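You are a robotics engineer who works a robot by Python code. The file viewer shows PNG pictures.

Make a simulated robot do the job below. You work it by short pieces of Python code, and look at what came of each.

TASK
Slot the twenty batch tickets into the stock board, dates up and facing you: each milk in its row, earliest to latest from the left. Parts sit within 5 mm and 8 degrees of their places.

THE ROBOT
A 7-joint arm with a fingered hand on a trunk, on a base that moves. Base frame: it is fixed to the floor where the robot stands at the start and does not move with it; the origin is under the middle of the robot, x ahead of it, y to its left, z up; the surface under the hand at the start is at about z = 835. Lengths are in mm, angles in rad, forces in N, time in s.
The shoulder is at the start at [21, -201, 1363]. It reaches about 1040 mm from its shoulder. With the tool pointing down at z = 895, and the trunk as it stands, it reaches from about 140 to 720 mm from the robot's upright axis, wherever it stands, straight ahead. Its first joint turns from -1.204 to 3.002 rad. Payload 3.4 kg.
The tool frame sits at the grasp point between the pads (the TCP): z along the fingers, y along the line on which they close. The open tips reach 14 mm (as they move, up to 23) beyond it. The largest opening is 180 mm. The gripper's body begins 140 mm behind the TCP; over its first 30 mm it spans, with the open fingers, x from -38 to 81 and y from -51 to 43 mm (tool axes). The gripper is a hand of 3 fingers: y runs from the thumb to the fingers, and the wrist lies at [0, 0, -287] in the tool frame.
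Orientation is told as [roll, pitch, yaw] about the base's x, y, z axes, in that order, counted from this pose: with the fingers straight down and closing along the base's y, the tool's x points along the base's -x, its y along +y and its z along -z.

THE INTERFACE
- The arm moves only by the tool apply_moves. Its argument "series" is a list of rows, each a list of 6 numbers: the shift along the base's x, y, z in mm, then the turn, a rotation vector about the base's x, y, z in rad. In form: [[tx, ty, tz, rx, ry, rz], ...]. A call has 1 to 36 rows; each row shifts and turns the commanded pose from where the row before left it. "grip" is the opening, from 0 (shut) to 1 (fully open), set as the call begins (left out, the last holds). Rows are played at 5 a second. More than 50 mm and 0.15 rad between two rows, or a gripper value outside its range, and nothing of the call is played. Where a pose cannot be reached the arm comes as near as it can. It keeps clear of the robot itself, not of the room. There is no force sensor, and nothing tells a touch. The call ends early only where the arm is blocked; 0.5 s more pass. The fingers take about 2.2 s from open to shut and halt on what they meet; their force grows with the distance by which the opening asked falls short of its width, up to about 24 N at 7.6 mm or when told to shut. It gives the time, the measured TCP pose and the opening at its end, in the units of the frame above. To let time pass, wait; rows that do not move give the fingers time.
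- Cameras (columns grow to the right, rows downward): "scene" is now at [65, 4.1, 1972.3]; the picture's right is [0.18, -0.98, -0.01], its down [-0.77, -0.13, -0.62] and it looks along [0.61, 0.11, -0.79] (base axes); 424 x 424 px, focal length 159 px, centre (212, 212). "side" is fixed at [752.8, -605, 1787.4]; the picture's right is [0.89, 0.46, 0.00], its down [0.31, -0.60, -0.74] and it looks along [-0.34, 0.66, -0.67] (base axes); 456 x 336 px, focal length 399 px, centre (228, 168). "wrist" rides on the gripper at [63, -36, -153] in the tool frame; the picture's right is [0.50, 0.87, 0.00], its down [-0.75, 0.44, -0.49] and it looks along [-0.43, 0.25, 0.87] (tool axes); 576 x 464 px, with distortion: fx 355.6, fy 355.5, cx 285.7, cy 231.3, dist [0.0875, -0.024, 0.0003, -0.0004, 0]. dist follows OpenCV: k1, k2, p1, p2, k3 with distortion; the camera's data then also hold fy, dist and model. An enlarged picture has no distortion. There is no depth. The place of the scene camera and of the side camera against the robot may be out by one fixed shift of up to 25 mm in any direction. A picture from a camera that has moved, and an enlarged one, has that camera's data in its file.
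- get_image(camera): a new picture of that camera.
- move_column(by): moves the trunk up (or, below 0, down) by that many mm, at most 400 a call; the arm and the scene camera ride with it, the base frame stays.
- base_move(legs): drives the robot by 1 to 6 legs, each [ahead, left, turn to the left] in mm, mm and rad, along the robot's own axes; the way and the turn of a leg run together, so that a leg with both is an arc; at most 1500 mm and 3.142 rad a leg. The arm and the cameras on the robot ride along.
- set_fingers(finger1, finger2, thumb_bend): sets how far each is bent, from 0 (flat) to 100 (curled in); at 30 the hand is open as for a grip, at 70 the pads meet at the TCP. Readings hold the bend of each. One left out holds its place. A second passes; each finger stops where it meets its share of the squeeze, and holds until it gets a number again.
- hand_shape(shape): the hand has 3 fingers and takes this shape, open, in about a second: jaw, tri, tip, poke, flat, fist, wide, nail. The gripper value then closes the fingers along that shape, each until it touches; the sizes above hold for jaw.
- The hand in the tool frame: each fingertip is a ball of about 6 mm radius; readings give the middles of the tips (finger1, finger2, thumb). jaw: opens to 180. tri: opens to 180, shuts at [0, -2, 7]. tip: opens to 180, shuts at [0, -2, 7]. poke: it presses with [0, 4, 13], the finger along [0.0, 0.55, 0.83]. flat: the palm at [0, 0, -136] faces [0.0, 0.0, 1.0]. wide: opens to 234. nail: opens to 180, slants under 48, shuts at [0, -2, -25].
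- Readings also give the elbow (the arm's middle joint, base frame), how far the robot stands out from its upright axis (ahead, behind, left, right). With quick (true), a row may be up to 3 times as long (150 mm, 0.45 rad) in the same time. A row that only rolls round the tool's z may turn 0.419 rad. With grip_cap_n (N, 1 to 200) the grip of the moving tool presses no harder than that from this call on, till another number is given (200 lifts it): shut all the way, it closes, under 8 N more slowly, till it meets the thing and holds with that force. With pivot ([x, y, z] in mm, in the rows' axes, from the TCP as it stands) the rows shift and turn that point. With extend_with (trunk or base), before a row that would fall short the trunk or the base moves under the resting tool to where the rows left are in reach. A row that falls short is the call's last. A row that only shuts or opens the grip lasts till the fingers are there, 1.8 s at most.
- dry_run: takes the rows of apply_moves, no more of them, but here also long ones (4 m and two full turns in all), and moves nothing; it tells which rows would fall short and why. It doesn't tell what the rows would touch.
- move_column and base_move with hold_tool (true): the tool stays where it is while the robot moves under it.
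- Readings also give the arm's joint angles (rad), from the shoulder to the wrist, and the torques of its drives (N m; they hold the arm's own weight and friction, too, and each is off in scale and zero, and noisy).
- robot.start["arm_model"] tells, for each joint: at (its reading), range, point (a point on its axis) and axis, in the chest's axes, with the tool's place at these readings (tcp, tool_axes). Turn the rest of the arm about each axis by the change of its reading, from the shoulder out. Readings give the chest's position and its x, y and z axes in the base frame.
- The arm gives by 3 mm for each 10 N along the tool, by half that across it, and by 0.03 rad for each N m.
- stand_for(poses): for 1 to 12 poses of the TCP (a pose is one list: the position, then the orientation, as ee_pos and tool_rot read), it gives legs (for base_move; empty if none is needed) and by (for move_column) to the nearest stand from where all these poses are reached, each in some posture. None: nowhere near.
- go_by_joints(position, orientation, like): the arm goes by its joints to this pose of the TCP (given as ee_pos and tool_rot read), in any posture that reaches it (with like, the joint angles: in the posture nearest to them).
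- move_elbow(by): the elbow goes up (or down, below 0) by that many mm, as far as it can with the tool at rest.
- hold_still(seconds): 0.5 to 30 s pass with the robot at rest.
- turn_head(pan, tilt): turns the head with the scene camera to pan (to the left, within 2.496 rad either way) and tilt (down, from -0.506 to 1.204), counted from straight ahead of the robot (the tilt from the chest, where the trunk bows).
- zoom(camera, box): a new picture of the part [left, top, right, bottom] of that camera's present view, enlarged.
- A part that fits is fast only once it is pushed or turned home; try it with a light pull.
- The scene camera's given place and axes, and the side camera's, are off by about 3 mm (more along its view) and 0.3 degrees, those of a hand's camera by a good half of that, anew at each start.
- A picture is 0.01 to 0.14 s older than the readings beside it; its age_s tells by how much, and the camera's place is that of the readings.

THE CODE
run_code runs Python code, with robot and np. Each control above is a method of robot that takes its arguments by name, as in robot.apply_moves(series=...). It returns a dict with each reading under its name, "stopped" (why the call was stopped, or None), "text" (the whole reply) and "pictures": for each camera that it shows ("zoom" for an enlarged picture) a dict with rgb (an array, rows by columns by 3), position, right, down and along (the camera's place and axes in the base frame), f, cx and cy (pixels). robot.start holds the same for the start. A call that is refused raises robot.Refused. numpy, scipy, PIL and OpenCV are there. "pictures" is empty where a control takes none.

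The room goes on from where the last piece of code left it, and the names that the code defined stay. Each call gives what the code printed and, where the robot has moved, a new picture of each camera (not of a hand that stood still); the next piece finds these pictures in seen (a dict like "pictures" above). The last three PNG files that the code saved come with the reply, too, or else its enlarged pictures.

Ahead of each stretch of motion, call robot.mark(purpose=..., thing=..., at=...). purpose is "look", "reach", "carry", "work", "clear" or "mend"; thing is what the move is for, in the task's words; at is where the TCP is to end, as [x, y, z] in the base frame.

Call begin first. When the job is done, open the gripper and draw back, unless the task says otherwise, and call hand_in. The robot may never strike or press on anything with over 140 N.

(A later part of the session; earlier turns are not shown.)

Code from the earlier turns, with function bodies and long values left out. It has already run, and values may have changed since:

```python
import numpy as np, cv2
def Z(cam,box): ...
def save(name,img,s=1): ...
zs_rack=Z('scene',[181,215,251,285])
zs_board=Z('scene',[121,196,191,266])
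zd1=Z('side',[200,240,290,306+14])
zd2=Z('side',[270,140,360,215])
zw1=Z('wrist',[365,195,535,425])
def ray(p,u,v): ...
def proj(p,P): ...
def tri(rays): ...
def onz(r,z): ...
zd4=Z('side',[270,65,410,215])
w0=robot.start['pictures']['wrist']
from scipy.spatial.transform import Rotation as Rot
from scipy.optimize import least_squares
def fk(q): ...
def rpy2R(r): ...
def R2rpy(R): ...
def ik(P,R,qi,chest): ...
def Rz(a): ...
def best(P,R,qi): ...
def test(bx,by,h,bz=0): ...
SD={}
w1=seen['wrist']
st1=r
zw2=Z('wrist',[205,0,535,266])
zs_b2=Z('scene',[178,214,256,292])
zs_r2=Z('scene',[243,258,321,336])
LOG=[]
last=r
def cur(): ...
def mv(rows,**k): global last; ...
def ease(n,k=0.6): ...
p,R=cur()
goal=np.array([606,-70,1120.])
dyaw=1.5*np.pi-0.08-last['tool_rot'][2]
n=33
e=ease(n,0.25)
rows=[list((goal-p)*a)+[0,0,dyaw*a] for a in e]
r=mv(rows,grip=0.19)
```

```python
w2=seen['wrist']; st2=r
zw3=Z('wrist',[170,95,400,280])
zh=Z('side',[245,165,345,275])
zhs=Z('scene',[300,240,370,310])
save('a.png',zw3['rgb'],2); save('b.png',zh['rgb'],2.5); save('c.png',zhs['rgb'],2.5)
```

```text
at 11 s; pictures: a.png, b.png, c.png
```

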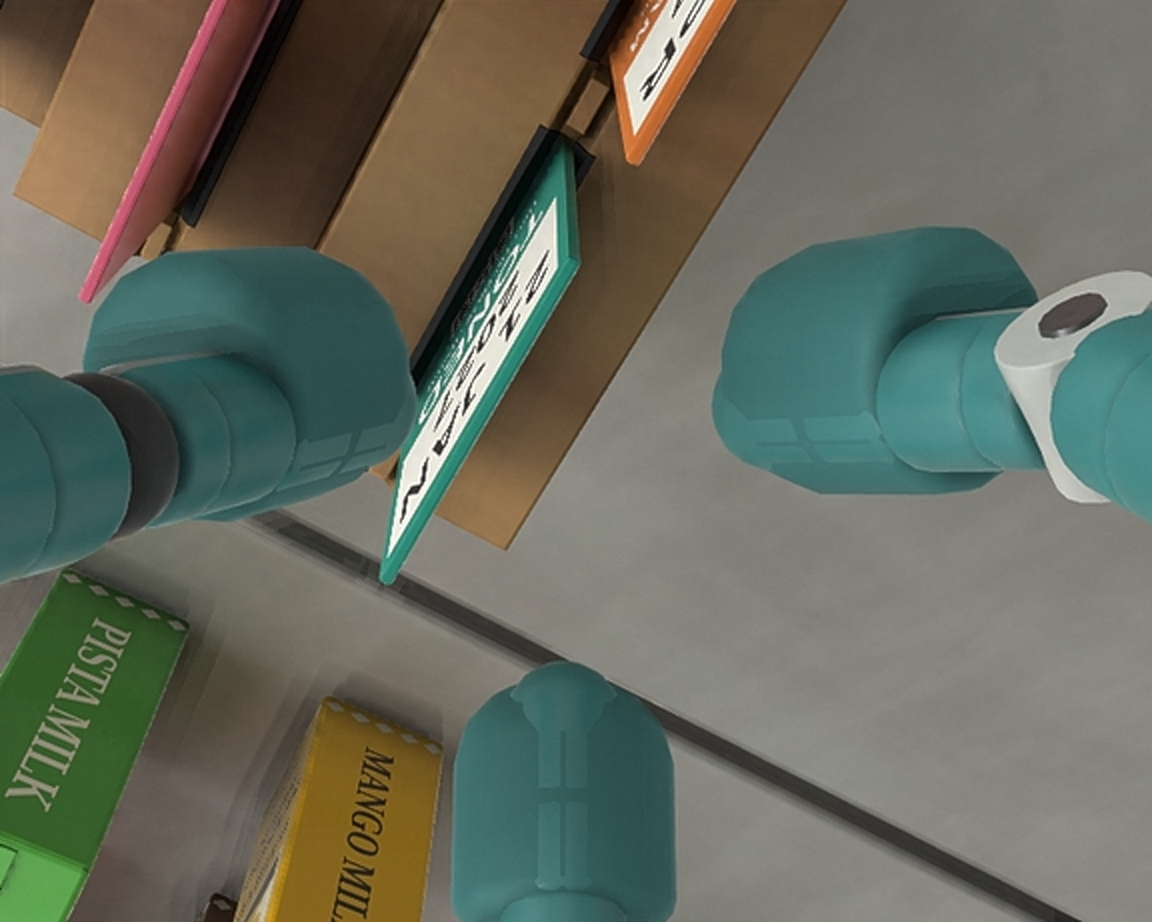

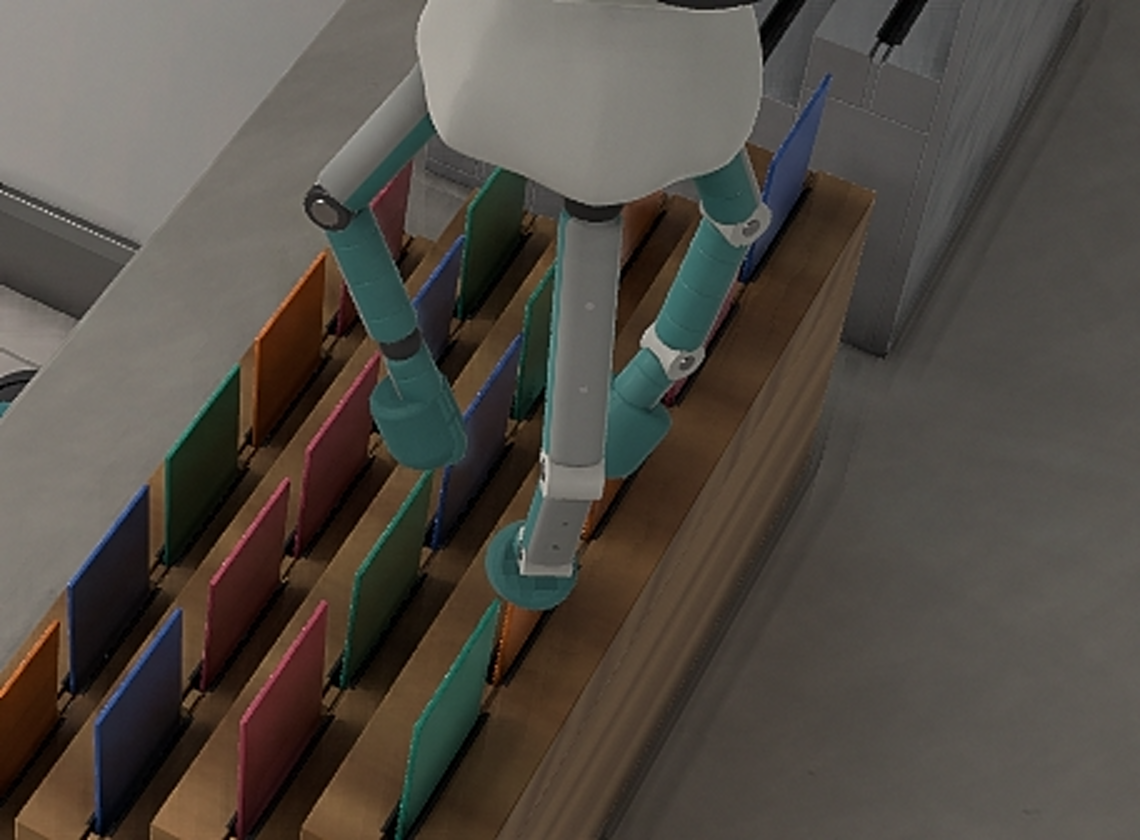

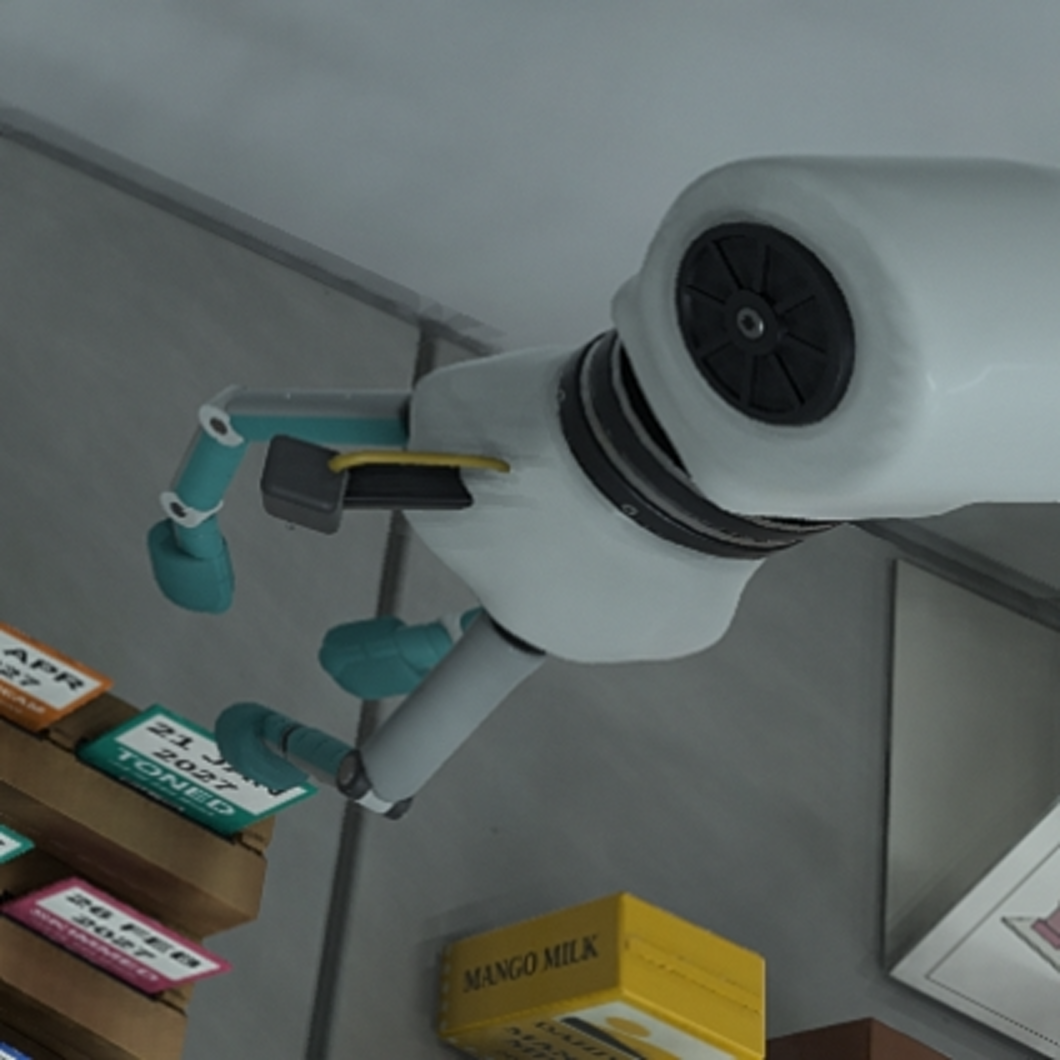

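```python
def camfix(p,dr,dt):
    "apply a mount error given in the camera's own axes"
    M=np.array([p['right'],p['down'],p['along']],float).T
    U,_,Vt=np.linalg.svd(M);M=U@Vt
    M2=M@Rot.from_rotvec(dr).as_matrix()
    q=dict(p);q['right'],q['down'],q['along']=M2.T;q['position']=np.array(p['position'])+M@dt
    return q
# model point: (object,row,du,vspec,zspec)
OBS=[]
def add(pic,cam,s,lst):
    for (u,v),mp in lst: OBS.append((pic,cam,np.array([u,v])/s,mp,s))
R_,B_='R','B'
c=lambda o,k,du,side,bot=False:(o,'c',k,du,side,bot)
add(zw3,'w',2,[((506,549),c(R_,3,26,-1)),((14,195),c(R_,2,-26,-1))])
add(zw2,'w',2,[((704,875),c(R_,3,26,1)),((831,797),c(R_,3,-26,1)),((921,663),c(R_,2,-26,1)),((1003,543),c(R_,1,-26,1))])
add(zw1,'w',2,[((695,41),c(R_,0,-26,-1,True)),((728,73),c(R_,0,-26,-1)),((441,630),c(R_,3,26,-1)),((353,371),c(R_,3,26,-1,True)),((669,228),c(R_,1,-26,-1)),((606,381),c(R_,2,-26,-1)),((538,546),c(R_,3,-26,-1))])
add(zd1,'d',2.5,[((167,413),c(R_,0,-26,-1,True)),((163,337),c(R_,0,-26,-1)),((334,341),c(R_,1,-26,-1)),((521,346),c(R_,2,-26,-1)),((727,351),c(R_,3,-26,-1)),((936,456),c(R_,3,26,-1)),((883,810),c(R_,3,26,-1,True))])
add(zd2,'d',2.5,[((794,564),c(R_,3,26,1)),((602,490),c(R_,3,-26,1)),((398,525),c(R_,2,-26,1)),((707,333),c(B_,3,-26,-1)),((504,372),c(B_,2,-26,-1)),((317,408),c(B_,1,-26,-1)),((143,443),c(B_,0,-26,-1)),((134,528),c(B_,0,-26,-1,True)),((890,401),c(B_,3,26,-1))])
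add(zs_rack,'s',2.5,[((946,365),c(R_,3,26,-1)),((836,917),c(R_,0,-26,-1,True)),((107,706),c(R_,0,-26,1)),((189,292),c(R_,3,-26,1)),((162,430),c(R_,2,-26,1)),((137,568),c(R_,1,-26,1))])
add(zs_r2,'s',2.5,[((223,37),c(R_,3,26,1)),((1008,579),c(R_,3,-26,-1)),((936,723),c(R_,2,-26,-1)),((863,865),c(R_,1,-26,-1)),((791,1005),c(R_,0,-26,-1))])
# slot liner ends (centre line): (obj,'s',row,col,side)
sl=lambda o,k,j,side,du=0:(o,'s',k,j,side,du)
add(zw3,'w',2,[((540,125),sl(R_,3,4,1,-1)),((595,156),sl(R_,3,4,1,1)),((581,55),sl(R_,3,3,-1,-1)),((193,226),sl(R_,2,4,-1,1))])
add(zw2,'w',2,[((272,122),sl(R_,3,4,1,-1)),((298,163),sl(R_,3,3,-1,-1)),((423,331),sl(R_,3,3,1,-1)),((444,365),sl(R_,3,2,-1,-1)),((551,510),sl(R_,3,2,1,-1)),((664,669),sl(R_,3,1,1,-1)),((415,45),sl(R_,2,3,-1,1)),((521,216),sl(R_,2,3,1,1)),((546,251),sl(R_,2,2,-1,1)),((638,395),sl(R_,2,2,1,1)),((658,127),sl(R_,1,2,-1,1)),((741,269),sl(R_,1,2,1,1)),
   ((952,849),sl(B_,3,4,-1)),((1026,730),sl(B_,2,4,-1)),((1076,820),sl(B_,2,4,1)),((1096,617),sl(B_,1,4,-1))])
add(zs_board,'s',2.5,[((957,495),sl(B_,3,4,-1)),((847,474),sl(B_,3,4,1)),((931,628),sl(B_,2,4,-1)),((820,606),sl(B_,2,4,1)),((903,762),sl(B_,1,4,-1)),((793,737),sl(B_,1,4,1)),((876,894),sl(B_,0,4,-1)),((768,870),sl(B_,0,4,1)),((271,741),sl(B_,0,0,1)),((296,613),sl(B_,1,0,1)),((323,486),sl(B_,2,0,1)),((348,359),sl(B_,3,0,1))])
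add(zs_b2,'s',2.5,[((925,592),sl(B_,3,4,-1)),((815,536),sl(B_,3,4,1)),((868,716),sl(B_,2,4,-1)),((759,657),sl(B_,2,4,1)),((811,838),sl(B_,1,4,-1)),((703,779),sl(B_,1,4,1)),((753,960),sl(B_,0,4,-1)),((647,898),sl(B_,0,4,1)),((193,619),sl(B_,0,0,1)),((242,507),sl(B_,1,0,1)),((292,396),sl(B_,2,0,1)),((342,282),sl(B_,3,0,1))])
add(zd2,'d',2.5,[((807,341),sl(B_,3,4,-1)),((886,224),sl(B_,3,4,1)),((607,381),sl(B_,2,4,-1)),((682,266),sl(B_,2,4,1)),((414,417),sl(B_,1,4,-1)),((492,305),sl(B_,1,4,1)),((236,453),sl(B_,0,4,-1)),((316,343),sl(B_,0,4,1))])
add(zd4,'d',2.5,[((472,362),sl(B_,0,0,1)),((556,339),sl(B_,1,0,1)),((645,314),sl(B_,2,0,1))])
names=['rx','ry','rz','ra','bx','by','bz','ba','du','dz','dv','W','h0','L','hw']
x0=np.r_[465,80,860,-0.08,497,495,860,-0.08,52,40,68,172,36,28.5,4.5,np.zeros(18)]
def mpoint(x,mp):
    o=x[0:4] if mp[0]=='R' else x[4:8]
    du,dz,dv,W,h0,L,hw=x[8:15]
    if mp[1]=='c':
        _,_,k,d,side,bot=mp; l=[k*du+d/52*du,side*W,-h0 if bot else k*dz]
    else:
        _,_,k,j,side,d=mp; l=[k*du+d*hw,(2-j)*dv+side*L,k*dz]
    return o[:3]+Rz(o[3])@l
CI={'w':15,'s':21,'d':27}
def resid(x,verbose=False):
    out=[]
    for pic,cam,uv,mp,s in OBS:
        i=CI[cam];q=camfix(pic,x[i:i+3],x[i+3:i+6])
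        e=(proj(q,mpoint(x,mp))[0]-uv)*s/2.0
        if verbose and np.abs(e).max()>1.5: print(cam,mp,e*2)
        out+=list(e)
    out+=list(x[15:18]/0.003)+list(x[18:21]/2)+list(x[21:24]/0.005)+list(x[24:27]/15)+list(x[27:30]/0.005)+list(x[30:33]/15)
    return np.array(out)
s=least_squares(resid,x0,loss='soft_l1');X=s.x
np.set_printoptions(precision=4,suppress=True)
print(dict(zip(names,X[:15].round(3))));print(X[15:].reshape(3,6));rr=resid(X,True);print(rr.std())
C=np.linalg.inv(s.jac.T@s.jac);print(np.sqrt(np.diag(C))[:21])
```

```text
{'rx': np.float64(455.016), 'ry': np.float64(58.434), 'rz': np.float64(869.851), 'ra': np.float64(-0.087), 'bx': np.float64(492.572), 'by': np.float64(475.449), 'bz': np.float64(872.755), 'ba': np.float64(-0.092), 'du': np.float64(51.909), 'dz': np.float64(40.057), 'dv': np.float64(67.899), 'W': np.float64(175.015), 'h0': np.float64(34.809), 'L': np.float64(27.953), 'hw': np.float64(4.681)}
[[ -0.0028   0.0002   0.0014   1.0439  -0.0735   0.0342]
 [  0.0018   0.0036   0.0104  15.0332   9.1014  -8.3244]
 [  0.001    0.0031   0.004  -21.7309   4.9642 -14.7158]]
w ('R', 'c', 0, -26, -1, False) [4.1833 4.2293]
w ('R', 'c', 1, -26, -1, False) [ 3.4657 -2.4839]
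w ('R', 'c', 2, -26, -1, False) [3.6683 0.4505]
w ('R', 'c', 3, -26, -1, False) [ 5.5465 -0.3602]
d ('R', 'c', 3, 26, -1, False) [1.6057 3.2103]
d ('B', 'c', 3, -26, -1, False) [-4.1548 -2.7863]
d ('B', 'c', 0, -26, -1, True) [-1.191  -3.3261]
s ('R', 'c', 3, 26, -1, False) [ 3.1044 -6.0791]
s ('R', 'c', 0, -26, -1, True) [ 4.3181 -1.713 ]
s ('R', 'c', 0, -26, 1, False) [ 1.4906 -3.1396]
s ('R', 'c', 3, 26, 1, False) [-4.2286 -0.6545]
w ('R', 's', 2, 3, -1, 1) [-0.3946  5.942 ]
w ('B', 's', 3, 4, -1, 0) [-83.5992 130.4593]
w ('B', 's', 2, 4, -1, 0) [-76.257  120.4221]
w ('B', 's', 2, 4, 1, 0) [-68.7188 121.1749]
w ('B', 's', 1, 4, -1, 0) [-70.888  113.8604]
s ('B', 's', 3, 4, 1, 0) [ 2.1778 -3.0341]
s ('B', 's', 1, 4, 1, 0) [ 3.6003 -0.7706]
s ('B', 's', 1, 4, -1, 0) [-2.6358  3.5517]
s ('B', 's', 0, 4, -1, 0) [-1.5598  3.8174]
d ('B', 's', 3, 4, -1, 0) [ 4.2113 -0.0788]
d ('B', 's', 0, 0, 1, 0) [2.1993 3.2919]
9.938064671101708
[0.4346 0.2692 2.3093 0.0012 0.7046 0.7183 2.4089 0.0017 0.121  0.2314 0.1291 0.2843 0.7764 0.1191 0.1483 0.0025 0.0016 0.0015 0.6938 1.182  1.7652]
at 11 s; pictures: none, as the robot has not moved
```

```python
for i,o in enumerate(OBS):
    if o[0] is zw2 and o[3][0]=='B':
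        mp=list(o[3]);mp[2]-=1;OBS[i]=(o[0],o[1],o[2],tuple(mp),o[4])
s=least_squares(resid,X,loss='soft_l1');X=s.x
print({k:float(v) for k,v in zip(names,X[:15].round(3))});print(X[15:].reshape(3,6));rr=resid(X,True);print(rr.std())
def slot(o,k,j):
    b=X[0:4] if o=='R' else X[4:8]
    return b[:3]+Rz(b[3])@[52*k,(2-j)*68,40*k]
def wfix(p): return camfix(p,X[15:18],X[18:21])
def draw(img,p,P3,s,col,closed=True):
    uv=proj(p,np.array(P3))*s-0.5
    cv2.polylines(img,[np.round(uv*16).astype(np.int32)],closed,col,1,cv2.LINE_AA,4)
def big(p,s): return cv2.resize(p['rgb'],None,fx=s,fy=s,interpolation=cv2.INTER_CUBIC)
img=big(zw3,2);q=wfix(zw3);Rr=Rz(X[3])
for k in range(4):
    for j in range(5):
        c0=slot('R',k,j)
        draw(img,q,[c0+Rr@[a*4.7,b*28,0] for a,b in [(1,1),(1,-1),(-1,-1),(-1,1)]],2,(255,255,0))
        draw(img,q,[c0+Rr@[0,b*27,h] for b,h in [(1,0),(1,58),(-1,58),(-1,0)]],2,(255,0,0),False)
save('a.png',img)
print(slot('R',3,4))
for nm,uv in [('thumb knuckle',(63,191)),('f1 knuckle',(481,195)),('f1 dip',(384,160))]:
    p,R=cur();o,d=ray(w2,*uv);o=R.T@(o-p);d=R.T@d
    n=np.array([1.,0,0]) if 'thumb' in nm else np.array([0.5,-0.866,0])
    for off in (7,9):
        t=(off-o@n)/(d@n);P=o+t*d;print(nm,off,P.round(1),np.hypot(*(P-off*n)[:2]).round(1))
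```

```text
{'rx': 455.061, 'ry': 58.481, 'rz': 870.078, 'ra': -0.087, 'bx': 493.006, 'by': 475.371, 'bz': 872.924, 'ba': -0.092, 'du': 51.937, 'dz': 40.065, 'dv': 67.887, 'W': 174.982, 'h0': 34.829, 'L': 27.952, 'hw': 4.719}
[[ -0.0037   0.0002   0.0006   1.1767  -0.3003  -0.074 ]
 [  0.0017   0.0037   0.0107  15.166    8.592   -8.3427]
 [  0.0005   0.0035   0.0046 -21.9474   4.1312 -14.9283]]
w ('R', 'c', 3, 26, 1, False) [-3.1802 -0.9765]
w ('R', 'c', 0, -26, -1, False) [4.2371 4.338 ]
w ('R', 'c', 1, -26, -1, False) [ 3.2634 -2.3309]
w ('R', 'c', 2, -26, -1, False) [3.2085 0.6205]
w ('R', 'c', 3, -26, -1, False) [ 4.8288 -0.2049]
d ('R', 'c', 3, 26, -1, False) [1.8055 3.3273]
d ('B', 'c', 3, -26, -1, False) [-3.7048 -2.6092]
d ('B', 'c', 0, -26, -1, True) [-1.1637 -3.2015]
s ('R', 'c', 3, 26, -1, False) [ 2.6933 -5.8981]
s ('R', 'c', 0, -26, -1, True) [ 3.8938 -1.237 ]
s ('R', 'c', 3, 26, 1, False) [-4.2616 -0.5891]
w ('R', 's', 2, 3, -1, 1) [-0.4389  5.8016]
w ('B', 's', 2, 4, -1, 0) [-3.7941  2.1669]
w ('B', 's', 1, 4, 1, 0) [0.2263 3.9071]
w ('B', 's', 0, 4, -1, 0) [-1.9076  3.4426]
s ('B', 's', 3, 4, 1, 0) [ 2.1058 -3.213 ]
s ('B', 's', 1, 4, 1, 0) [ 3.5834 -0.8568]
s ('B', 's', 1, 4, -1, 0) [-2.4003  3.2088]
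s ('B', 's', 0, 4, -1, 0) [-1.3071  3.5233]
d ('B', 's', 3, 4, -1, 0) [4.6971 0.0805]
d ('B', 's', 0, 0, 1, 0) [1.9087 3.0627]
0.9080593555175034
[598.6827 -90.5312 990.0778]
thumb knuckle 7 [  7.  -67.2 -71.7] 67.2
thumb knuckle 9 [  9.  -66.2 -74.6] 66.2
f1 knuckle 7 [ 56.3  24.4 -66.8] 61.0
f1 knuckle 9 [ 56.6  22.3 -69.8] 60.1
f1 dip 7 [ 44.5  17.6 -16.8] 47.3
f1 dip 9 [ 45.2  15.7 -21.5] 46.9
at 11 s; pictures: a.png
```

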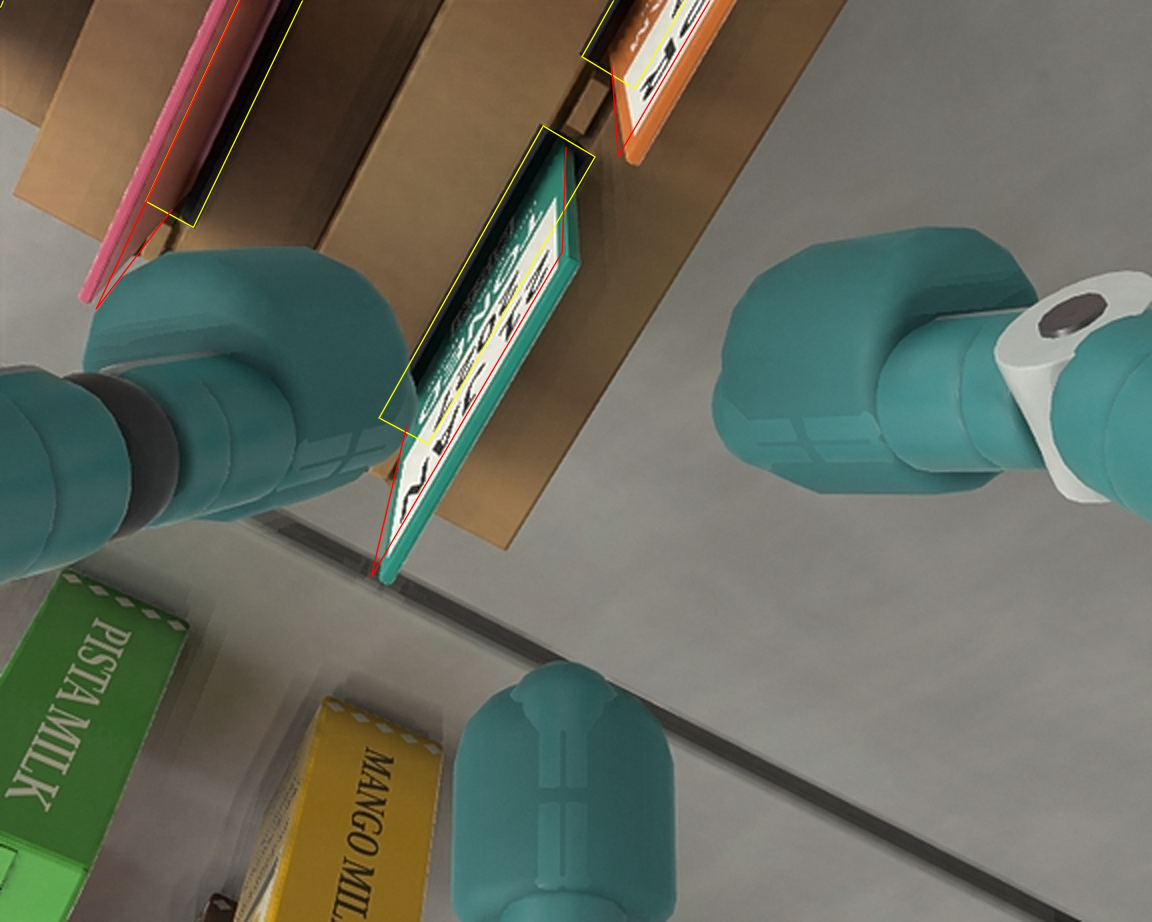

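```python
np.set_printoptions(precision=2,suppress=True)
def Rtool(a,tilt=0.):
    "tool frame for a rack of yaw a; tilt>0 leans the hand toward the robot"
    return Rz(a)@Rot.from_rotvec([0,-tilt,0]).as_matrix()@rpy2R([0,0,-np.pi/2])
def rows_to(way,Rg=None,step=40,k=0.6,nmin=2,rot_from=0.,rot_to=1.,smooth=True,n=None):
    "rows along a rounded path through the way points, from the measured pose"
    p,R=cur();pts=np.array([p]+[np.array(w,float) for w in way])
    if len(pts)>2 and smooth:
        out=[pts[0]]
        for i in range(1,len(pts)-1):
            a,b,c_=pts[i-1],pts[i],pts[i+1]
            r_=min(smooth if smooth is not True else 25,0.5*np.linalg.norm(b-a),0.5*np.linalg.norm(c_-b))
            s_=b+(a-b)/np.linalg.norm(a-b)*r_;e_=b+(c_-b)/np.linalg.norm(c_-b)*r_
            for t in np.linspace(0,1,9): out.append((1-t)**2*s_+2*t*(1-t)*b+t*t*e_)
        out.append(pts[-1]);pts=np.array(out)
    L=np.r_[0,np.cumsum(np.linalg.norm(np.diff(pts,axis=0),axis=1))]
    rv=np.zeros(3) if Rg is None else Rot.from_matrix(Rg@R.T).as_rotvec()
    if n is None: n=max(nmin,int(np.ceil(L[-1]*(1+k/2)/step)),int(np.ceil(np.linalg.norm(rv)*(1+k/2)/0.12/(rot_to-rot_from))))
    S=np.r_[0,np.cumsum(ease(n,k))]
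    Q=np.stack([np.interp(S*L[-1],L,pts[:,i]) for i in range(3)],1)
    F=np.clip((S-rot_from)/(rot_to-rot_from),0,1)
    return [list(Q[i+1]-Q[i])+list(rv*(F[i+1]-F[i])) for i in range(n)]
uR=Rz(X[3])[:,0]
G=slot('R',3,4)+uR*4.1+[0,0,53.5]
robot.mark(purpose='reach',thing='TONED ticket 21 JAN 2027',at=list(G))
r=mv(rows_to([G+[0,0,30],G],Rtool(X[3]),step=25,rot_to=0.6));print(G)
```

```text
t 12.3 pos [599.3, -88.0, 1042.5] rot [0.005, 0.0, -1.65] gap 33.8 stop None
[ 602.77  -90.89 1043.58]
at 12 s; pictures: scene, wrist, side
```

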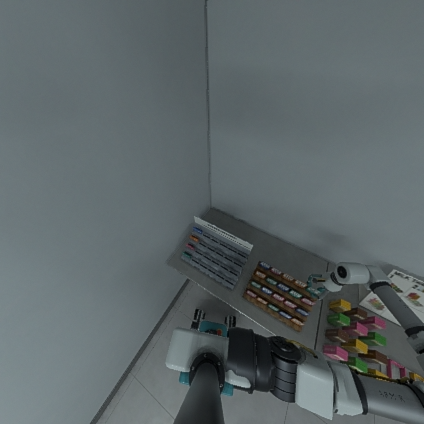

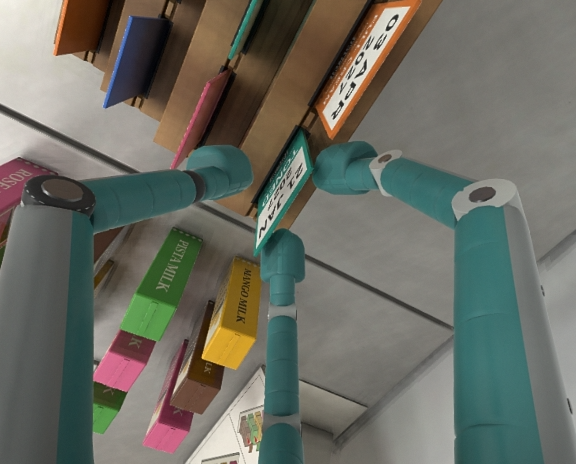

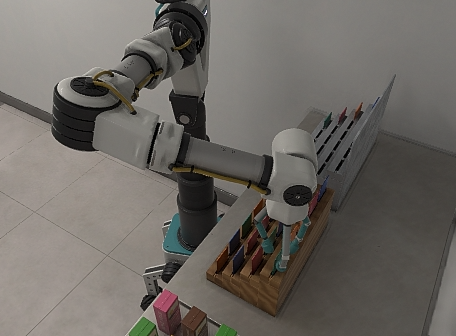

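```python
print(r['text'])
def wz(box=[170,95,400,280]): return Z('wrist',box)
z=wz();img=big(z,2);q=wfix(z)
for k in range(4):
    for j in range(5):
        c0=slot('R',k,j)
        draw(img,q,[c0+Rr@[a*4.7,b*28,0] for a,b in [(1,1),(1,-1),(-1,-1),(-1,1)]],2,(255,255,0))
        draw(img,q,[c0+Rr@[0,b*27,h] for b,h in [(1,0),(1,58),(-1,58),(-1,0)]],2,(255,0,0),False)
p,R=cur()
for t in last['fingertips']:
    P=p+R@np.array(t);uv=proj(q,P)[0]*2;dist=(P-q['position'])@q['along']
    cv2.circle(img,(int(uv[0]),int(uv[1])),int(6*2*q['f']/dist),(255,255,255),1,cv2.LINE_AA)
save('a.png',img); zw4=z
zh=Z('side',[245,215,321,285]);save('b.png',zh['rgb'],2.5)
```

```text
clock: 12.3
ee_pos: [599.3, -88.0, 1042.5]
tool_rot: [0.005, 0.0, -1.65]
finger_gap: 33.8
shape: jaw
bend: [62.0, 62.0, 63.0]
fingertips: [[20.3, 11.4, 7.7], [-20.8, 11.5, 7.3], [-0.7, -23.9, 7.3]]
joint angles: [0.513, 1.81, -0.773, 1.859, -1.443, 1.271, -2.649]
joint torques: [9.23, 13.41, 7.9, 0.95, 0.89, 0.0, -0.19]
elbow: [295.3, -247.7, 1436.6]
joints allow a turn about the tool's z of: [6.283, -0.349]
trunk travel left (down, up): [-468.0, 74.0]
robot x, y, heading: [123.4, 303.4, 0.283]
stands out: [404.0, 272.0, 259.0, 662.0]
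chest position: [130.2, 299.4, 1362.4]
chest axes: [[0.9595, 0.2815, -0.004], [-0.2815, 0.9595, 0.0064], [0.0057, -0.005, 1.0]]
head pan, tilt: [0.176, 0.904]
at 12 s; pictures: a.png, b.png
```

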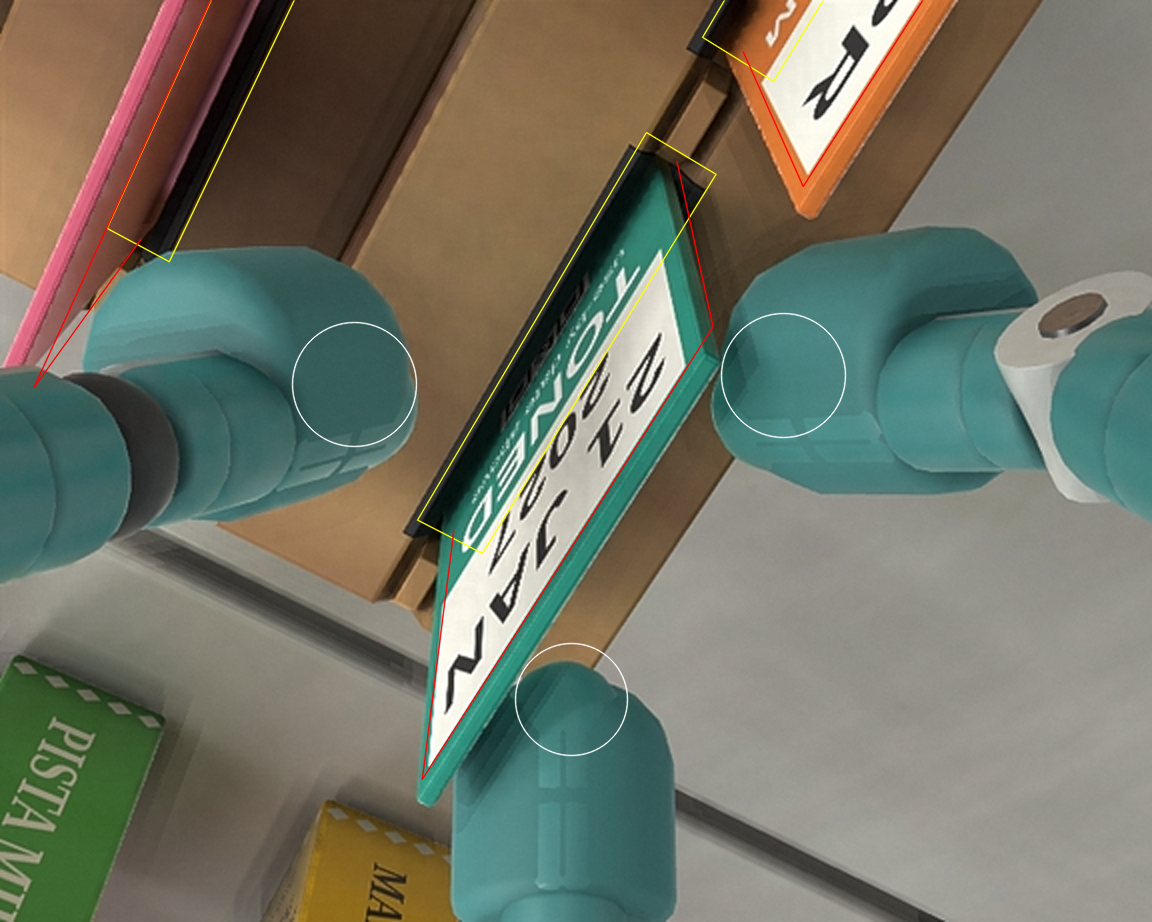

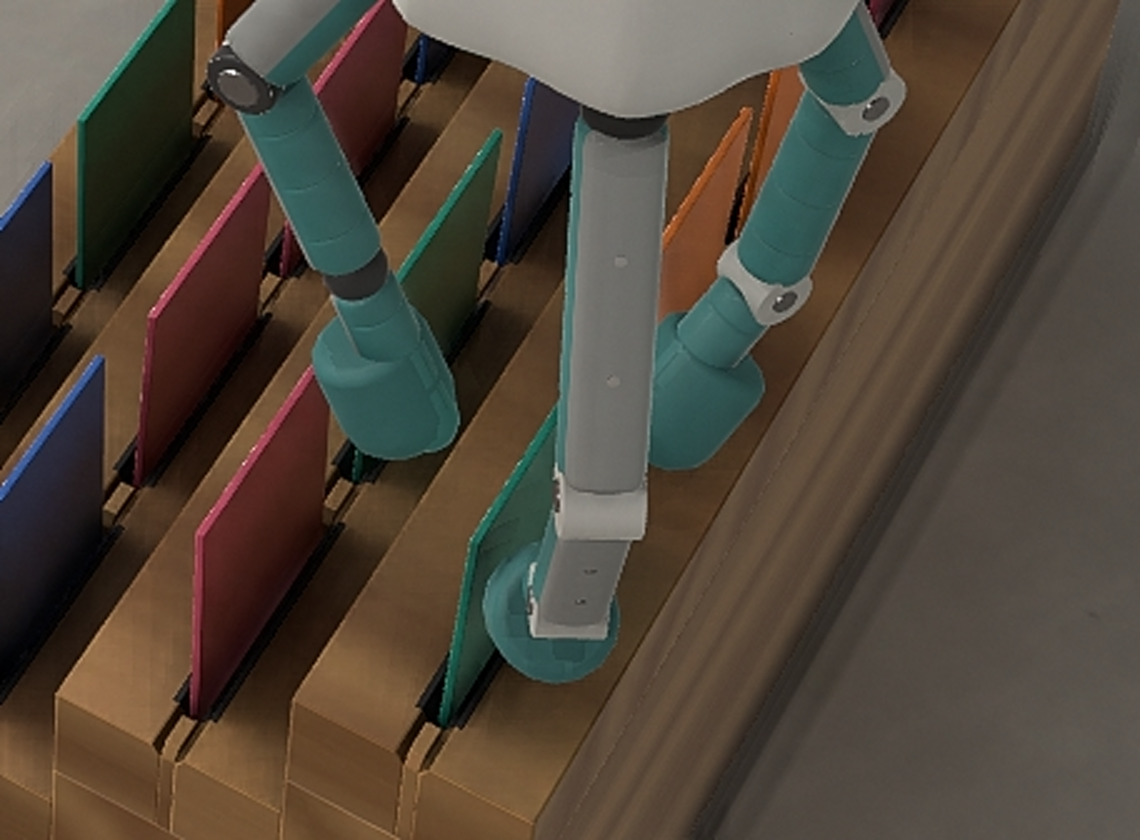

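```python
np.set_printoptions(precision=4,suppress=True)
w3=seen['wrist']; st3=r
for w,st in [(w0,robot.start),(w1,st1),(w2,st2),(w3,st3)]:
    p=np.array(st['ee_pos']);R=rpy2R(st['tool_rot'])
    M=np.array([w['right'],w['down'],w['along']]).T
    pf,Rf,_=fk(np.array(st['joint angles']));Ch=np.array(st['chest axes']).T
    pf=np.array(st['chest position'])+Ch@pf;Rf=Ch@Rf
    print('cam in tool',R.T@(w['position']-p),Rot.from_matrix(R.T@M).as_rotvec())
    print('   fk-ee',pf-p,Rot.from_matrix(Rf@R.T).as_rotvec(),' cam in fk',Rf.T@(w['position']-pf))
print(w3['position'],w3['right'],w3['down'],w3['along'])
```

```text
cam in tool [  63.6622  -38.0193 -155.5621] [-0.4662 -0.2674  1.0226]
   fk-ee [-2.2118  6.7289  5.1838] [-0.0058 -0.0015  0.0017]  cam in fk [  61.2974  -45.5059 -150.2069]
cam in tool [  62.6612  -37.0703 -154.5004] [-0.4664 -0.2689  1.0261]
   fk-ee [-2.8306  5.4361  3.6838] [-0.0035 -0.0022 -0.0006]  cam in fk [  61.3037  -43.7209 -150.7112]
cam in tool [  63.9679  -38.2013 -153.3208] [-0.4648 -0.2685  1.0232]
   fk-ee [-5.579   7.5721  3.8731] [-0.0027 -0.0015  0.0011]  cam in fk [  56.5159  -31.6878 -149.6924]
cam in tool [  61.3434  -36.4949 -155.1844] [-0.4672 -0.2684  1.0259]
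   fk-ee [-2.9425  5.6236  5.1168] [-0.0043 -0.0022 -0.0026]  cam in fk [  55.2755  -32.9002 -150.3648]
[ 567.   -23.9 1197.5] [0.9039 0.4277 0.0061] [ 0.369  -0.7869  0.4945] [ 0.2163 -0.4448 -0.8692]
at 12 s; pictures: none, as the robot has not moved
```

```python
add(zw4,'w',2,[((630,146),sl(R_,3,4,1,-1)),((403,531),sl(R_,3,4,-1,-1)),((687,47),sl(R_,3,3,-1,-1)),((217,524),c(R_,3,-26,-1))])
s=least_squares(resid,X,loss='soft_l1');X=s.x
print({k:float(v) for k,v in zip(names,X[:15].round(3))});print(X[15:].reshape(3,6));rr=resid(X,False);print(rr.std())
for i,o in enumerate(OBS):
    if o[1]=='w': print([id(o[0])==id(z_) for z_ in (zw1,zw2,zw3,zw4)].index(True),o[3],(rr[2*i:2*i+2]*2).round(1))
```

```text
{'rx': 455.97, 'ry': 58.743, 'rz': 870.761, 'ra': -0.086, 'bx': 493.854, 'by': 475.386, 'bz': 873.332, 'ba': -0.092, 'du': 51.731, 'dz': 40.337, 'dv': 67.77, 'W': 174.733, 'h0': 34.687, 'L': 28.015, 'hw': 5.066}
[[ -0.0146  -0.0045  -0.0029   3.9445  -3.9227  -0.6807]
 [  0.0039   0.0044   0.0098  14.2271  10.0201  -8.9893]
 [ -0.0019   0.0057   0.0021 -23.7977   1.1707 -13.7528]]
1.1027509675186444
2 ('R', 'c', 3, 26, -1, False) [-5.3  5. ]
2 ('R', 'c', 2, -26, -1, False) [-3.5 -1.3]
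1 ('R', 'c', 3, 26, 1, False) [-4.1 -0.6]
1 ('R', 'c', 3, -26, 1, False) [0.2 0. ]
1 ('R', 'c', 2, -26, 1, False) [0.4 1. ]
1 ('R', 'c', 1, -26, 1, False) [ 1.7 -1.8]
0 ('R', 'c', 0, -26, -1, True) [ 1.2 -3.3]
0 ('R', 'c', 0, -26, -1, False) [5.1 3.9]
0 ('R', 'c', 3, 26, -1, False) [-0.7 -2.5]
0 ('R', 'c', 3, 26, -1, True) [ 0.5 -6.2]
0 ('R', 'c', 1, -26, -1, False) [ 3.2 -2.4]
0 ('R', 'c', 2, -26, -1, False) [2.2 0.6]
0 ('R', 'c', 3, -26, -1, False) [ 3.  -0.4]
2 ('R', 's', 3, 4, 1, -1) [-3.1  0.8]
2 ('R', 's', 3, 4, 1, 1) [-1.7  3.3]
2 ('R', 's', 3, 3, -1, -1) [-5.9  2.8]
2 ('R', 's', 2, 4, -1, 1) [-0.2  0.8]
1 ('R', 's', 3, 4, 1, -1) [0.4 0.5]
1 ('R', 's', 3, 3, -1, -1) [ 1.8 -2.1]
1 ('R', 's', 3, 3, 1, -1) [-1.5  0.1]
1 ('R', 's', 3, 2, -1, -1) [ 1.1 -0.9]
1 ('R', 's', 3, 2, 1, -1) [-0.6  1.4]
1 ('R', 's', 3, 1, 1, -1) [-1.1 -0.2]
1 ('R', 's', 2, 3, -1, 1) [-2.   4.8]
1 ('R', 's', 2, 3, 1, 1) [0.4 0.7]
1 ('R', 's', 2, 2, -1, 1) [-3.4 -1.7]
1 ('R', 's', 2, 2, 1, 1) [-0.9 -0.1]
1 ('R', 's', 1, 2, -1, 1) [-1.  -2.6]
1 ('R', 's', 1, 2, 1, 1) [0.7 1.1]
1 ('B', 's', 2, 4, -1, 0) [-4.3  2.4]
1 ('B', 's', 1, 4, -1, 0) [-1.8  1.3]
1 ('B', 's', 1, 4, 1, 0) [0.5 3.8]
1 ('B', 's', 0, 4, -1, 0) [-0.5  2.5]
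3 ('R', 's', 3, 4, 1, -1) [ 5.1 -5.3]
3 ('R', 's', 3, 4, -1, -1) [ 2.7 -2.4]
3 ('R', 's', 3, 3, -1, -1) [3.4 0.2]
3 ('R', 'c', 3, -26, -1, False) [ 1.5 -1.4]
at 12 s; pictures: none, as the robot has not moved
```

```python
np.set_printoptions(precision=2,suppress=True)
MC=Rot.from_rotvec([-0.4662,-0.2683,1.0245]).as_matrix(); TC=np.array([63.,-36.,-153.])
def intool(z):
    q=dict(z);q['right'],q['down'],q['along']=MC.T;q['position']=TC.copy();return q
def campose(z):
    "tool pose implied by the camera's data"
    M=np.array([z['right'],z['down'],z['along']]).T;U,_,Vt=np.linalg.svd(M);R=U@Vt@MC.T
    return np.array(z['position'])-R@np.array([62.9,-37.4,-154.6]),R
q=intool(zw4)
for t in last['fingertips']: print(t,proj(q,np.array(t))[0]*2)
for zt in (-8,-6,-4):
    a=onz(ray(q,712/2,350/2),zt);b=onz(ray(q,426/2,800/2),zt);print(zt,a,b,np.linalg.norm(a-b))
for zt in (50,52,54):
    a=onz(ray(q,630/2,146/2),zt);b=onz(ray(q,403/2,531/2),zt);c_=onz(ray(q,687/2,47/2),zt);print(zt,a,b,c_,np.linalg.norm(a-b),np.linalg.norm(c_-b))
z=Z('wrist',[250,105,346,182]);save('a.png',z['rgb'],2)
z=Z('wrist',[215,180,311,257]);save('b.png',z['rgb'],2)
```

```text
[20.3, 11.4, 7.7] [785.33 401.18]
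[-20.8, 11.5, 7.3] [571.15 725.37]
[-0.7, -23.9, 7.3] [352.91 408.64]
-8 [25.21 -1.1  -8.  ] [-27.14  -1.04  -8.  ] 52.34769295751513
-6 [24.69 -0.62 -6.  ] [-28.38  -0.55  -6.  ] 53.06973010175673
-4 [24.17 -0.14 -4.  ] [-29.62  -0.07  -4.  ] 53.791767245998315
50 [25.65 -7.68 50.  ] [-29.05  -8.07  50.  ] [37.85 -7.72 50.  ] 54.70110846107787 66.89990053542016
52 [25.28 -7.4  52.  ] [-29.96  -7.8   52.  ] [37.6  -7.44 52.  ] 55.24003563803429 67.55901285596617
54 [24.91 -7.12 54.  ] [-30.86  -7.52  54.  ] [37.35 -7.16 54.  ] 55.77896281499073 68.21812517651219
at 12 s; pictures: a.png, b.png
```

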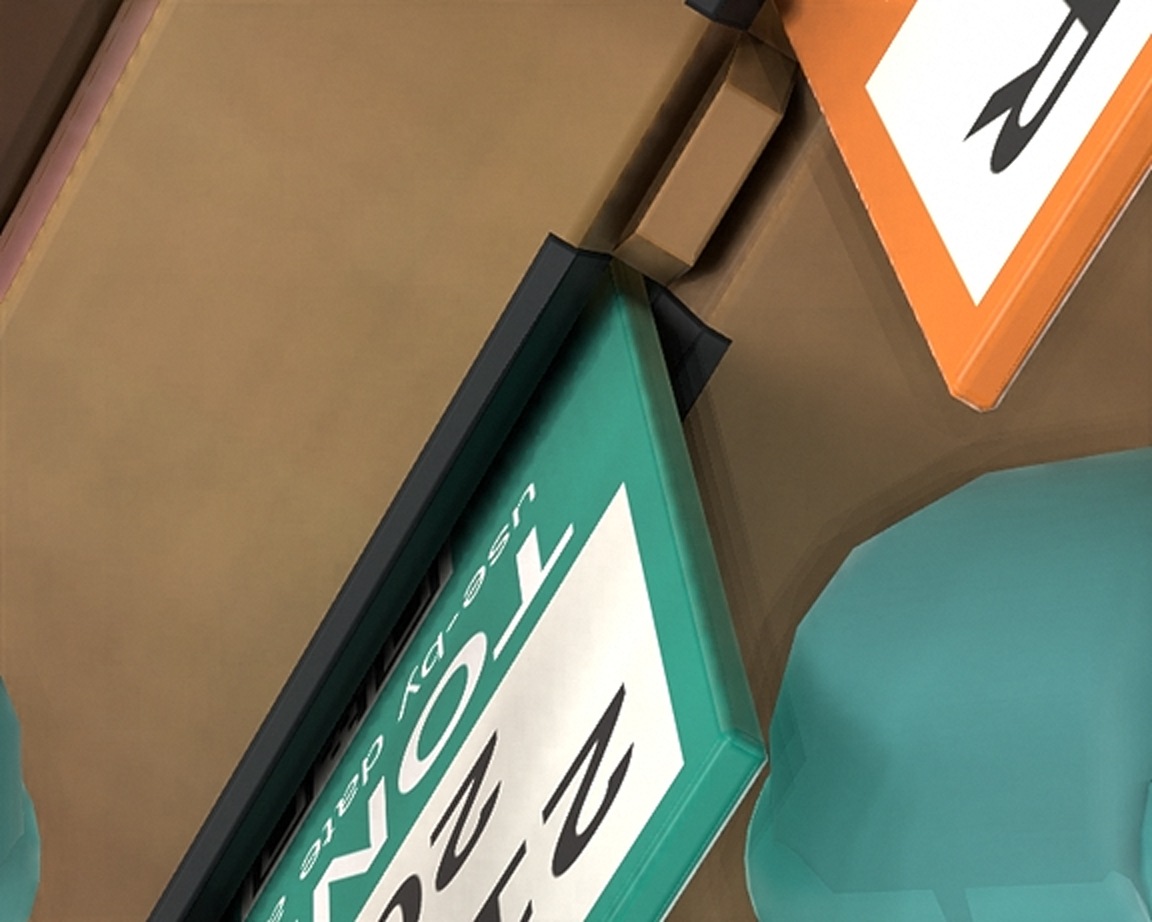

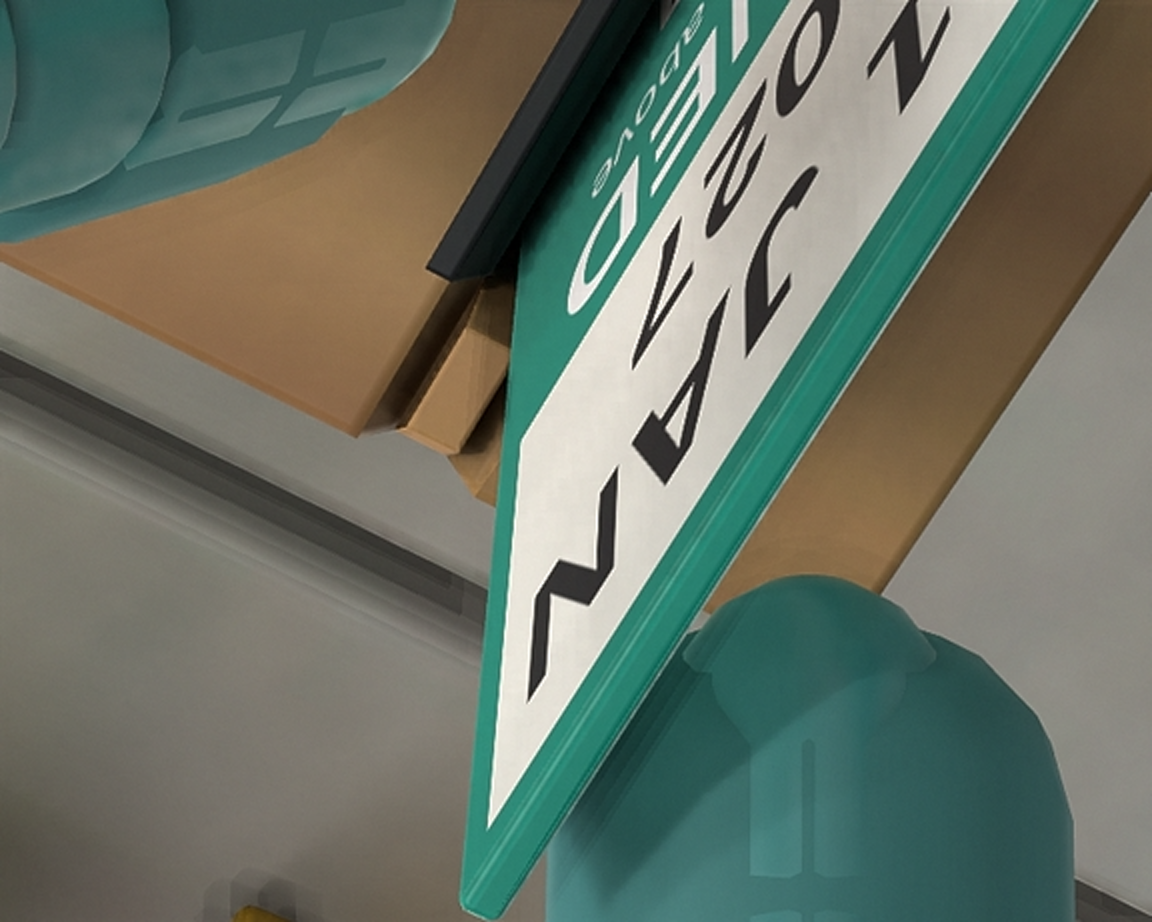

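```python
robot.mark(purpose='reach',thing='TONED ticket 21 JAN 2027',at=last['ee_pos'])
r=mv([[0,0,0,0,0,0]],grip=0,grip_cap_n=10);print(r['text'])
z=wz();save('a.png',z['rgb'],2);zw5=z
zh=Z('side',[245,215,321,285]);save('b.png',zh['rgb'],2.5)
```

```text
t 14.2 pos [599.4, -88.0, 1042.8] rot [0.005, 0.002, -1.65] gap 0.5 stop None
clock: 14.2
ee_pos: [599.4, -88.0, 1042.8]
tool_rot: [0.005, 0.002, -1.65]
finger_gap: 0.5
shape: jaw
bend: [70.0, 70.0, 70.0]
fingertips: [[4.6, 4.0, 7.2], [-3.7, 3.8, 7.0], [0.2, -6.0, 7.2]]
joint angles: [0.515, 1.812, -0.773, 1.859, -1.442, 1.271, -2.651]
joint torques: [8.61, 12.9, 7.97, 0.92, 0.82, 0.05, -0.17]
elbow: [297.9, -249.0, 1434.1]
joints allow a turn about the tool's z of: [6.283, -0.349]
trunk travel left (down, up): [-468.0, 74.0]
robot x, y, heading: [123.5, 303.4, 0.285]
stands out: [396.0, 272.0, 259.0, 662.0]
chest position: [130.2, 299.4, 1362.4]
chest axes: [[0.9595, 0.2816, -0.004], [-0.2815, 0.9595, 0.0064], [0.0057, -0.005, 1.0]]
head pan, tilt: [0.176, 0.904]
at 14 s; pictures: scene, wrist, side, a.png, b.png
```

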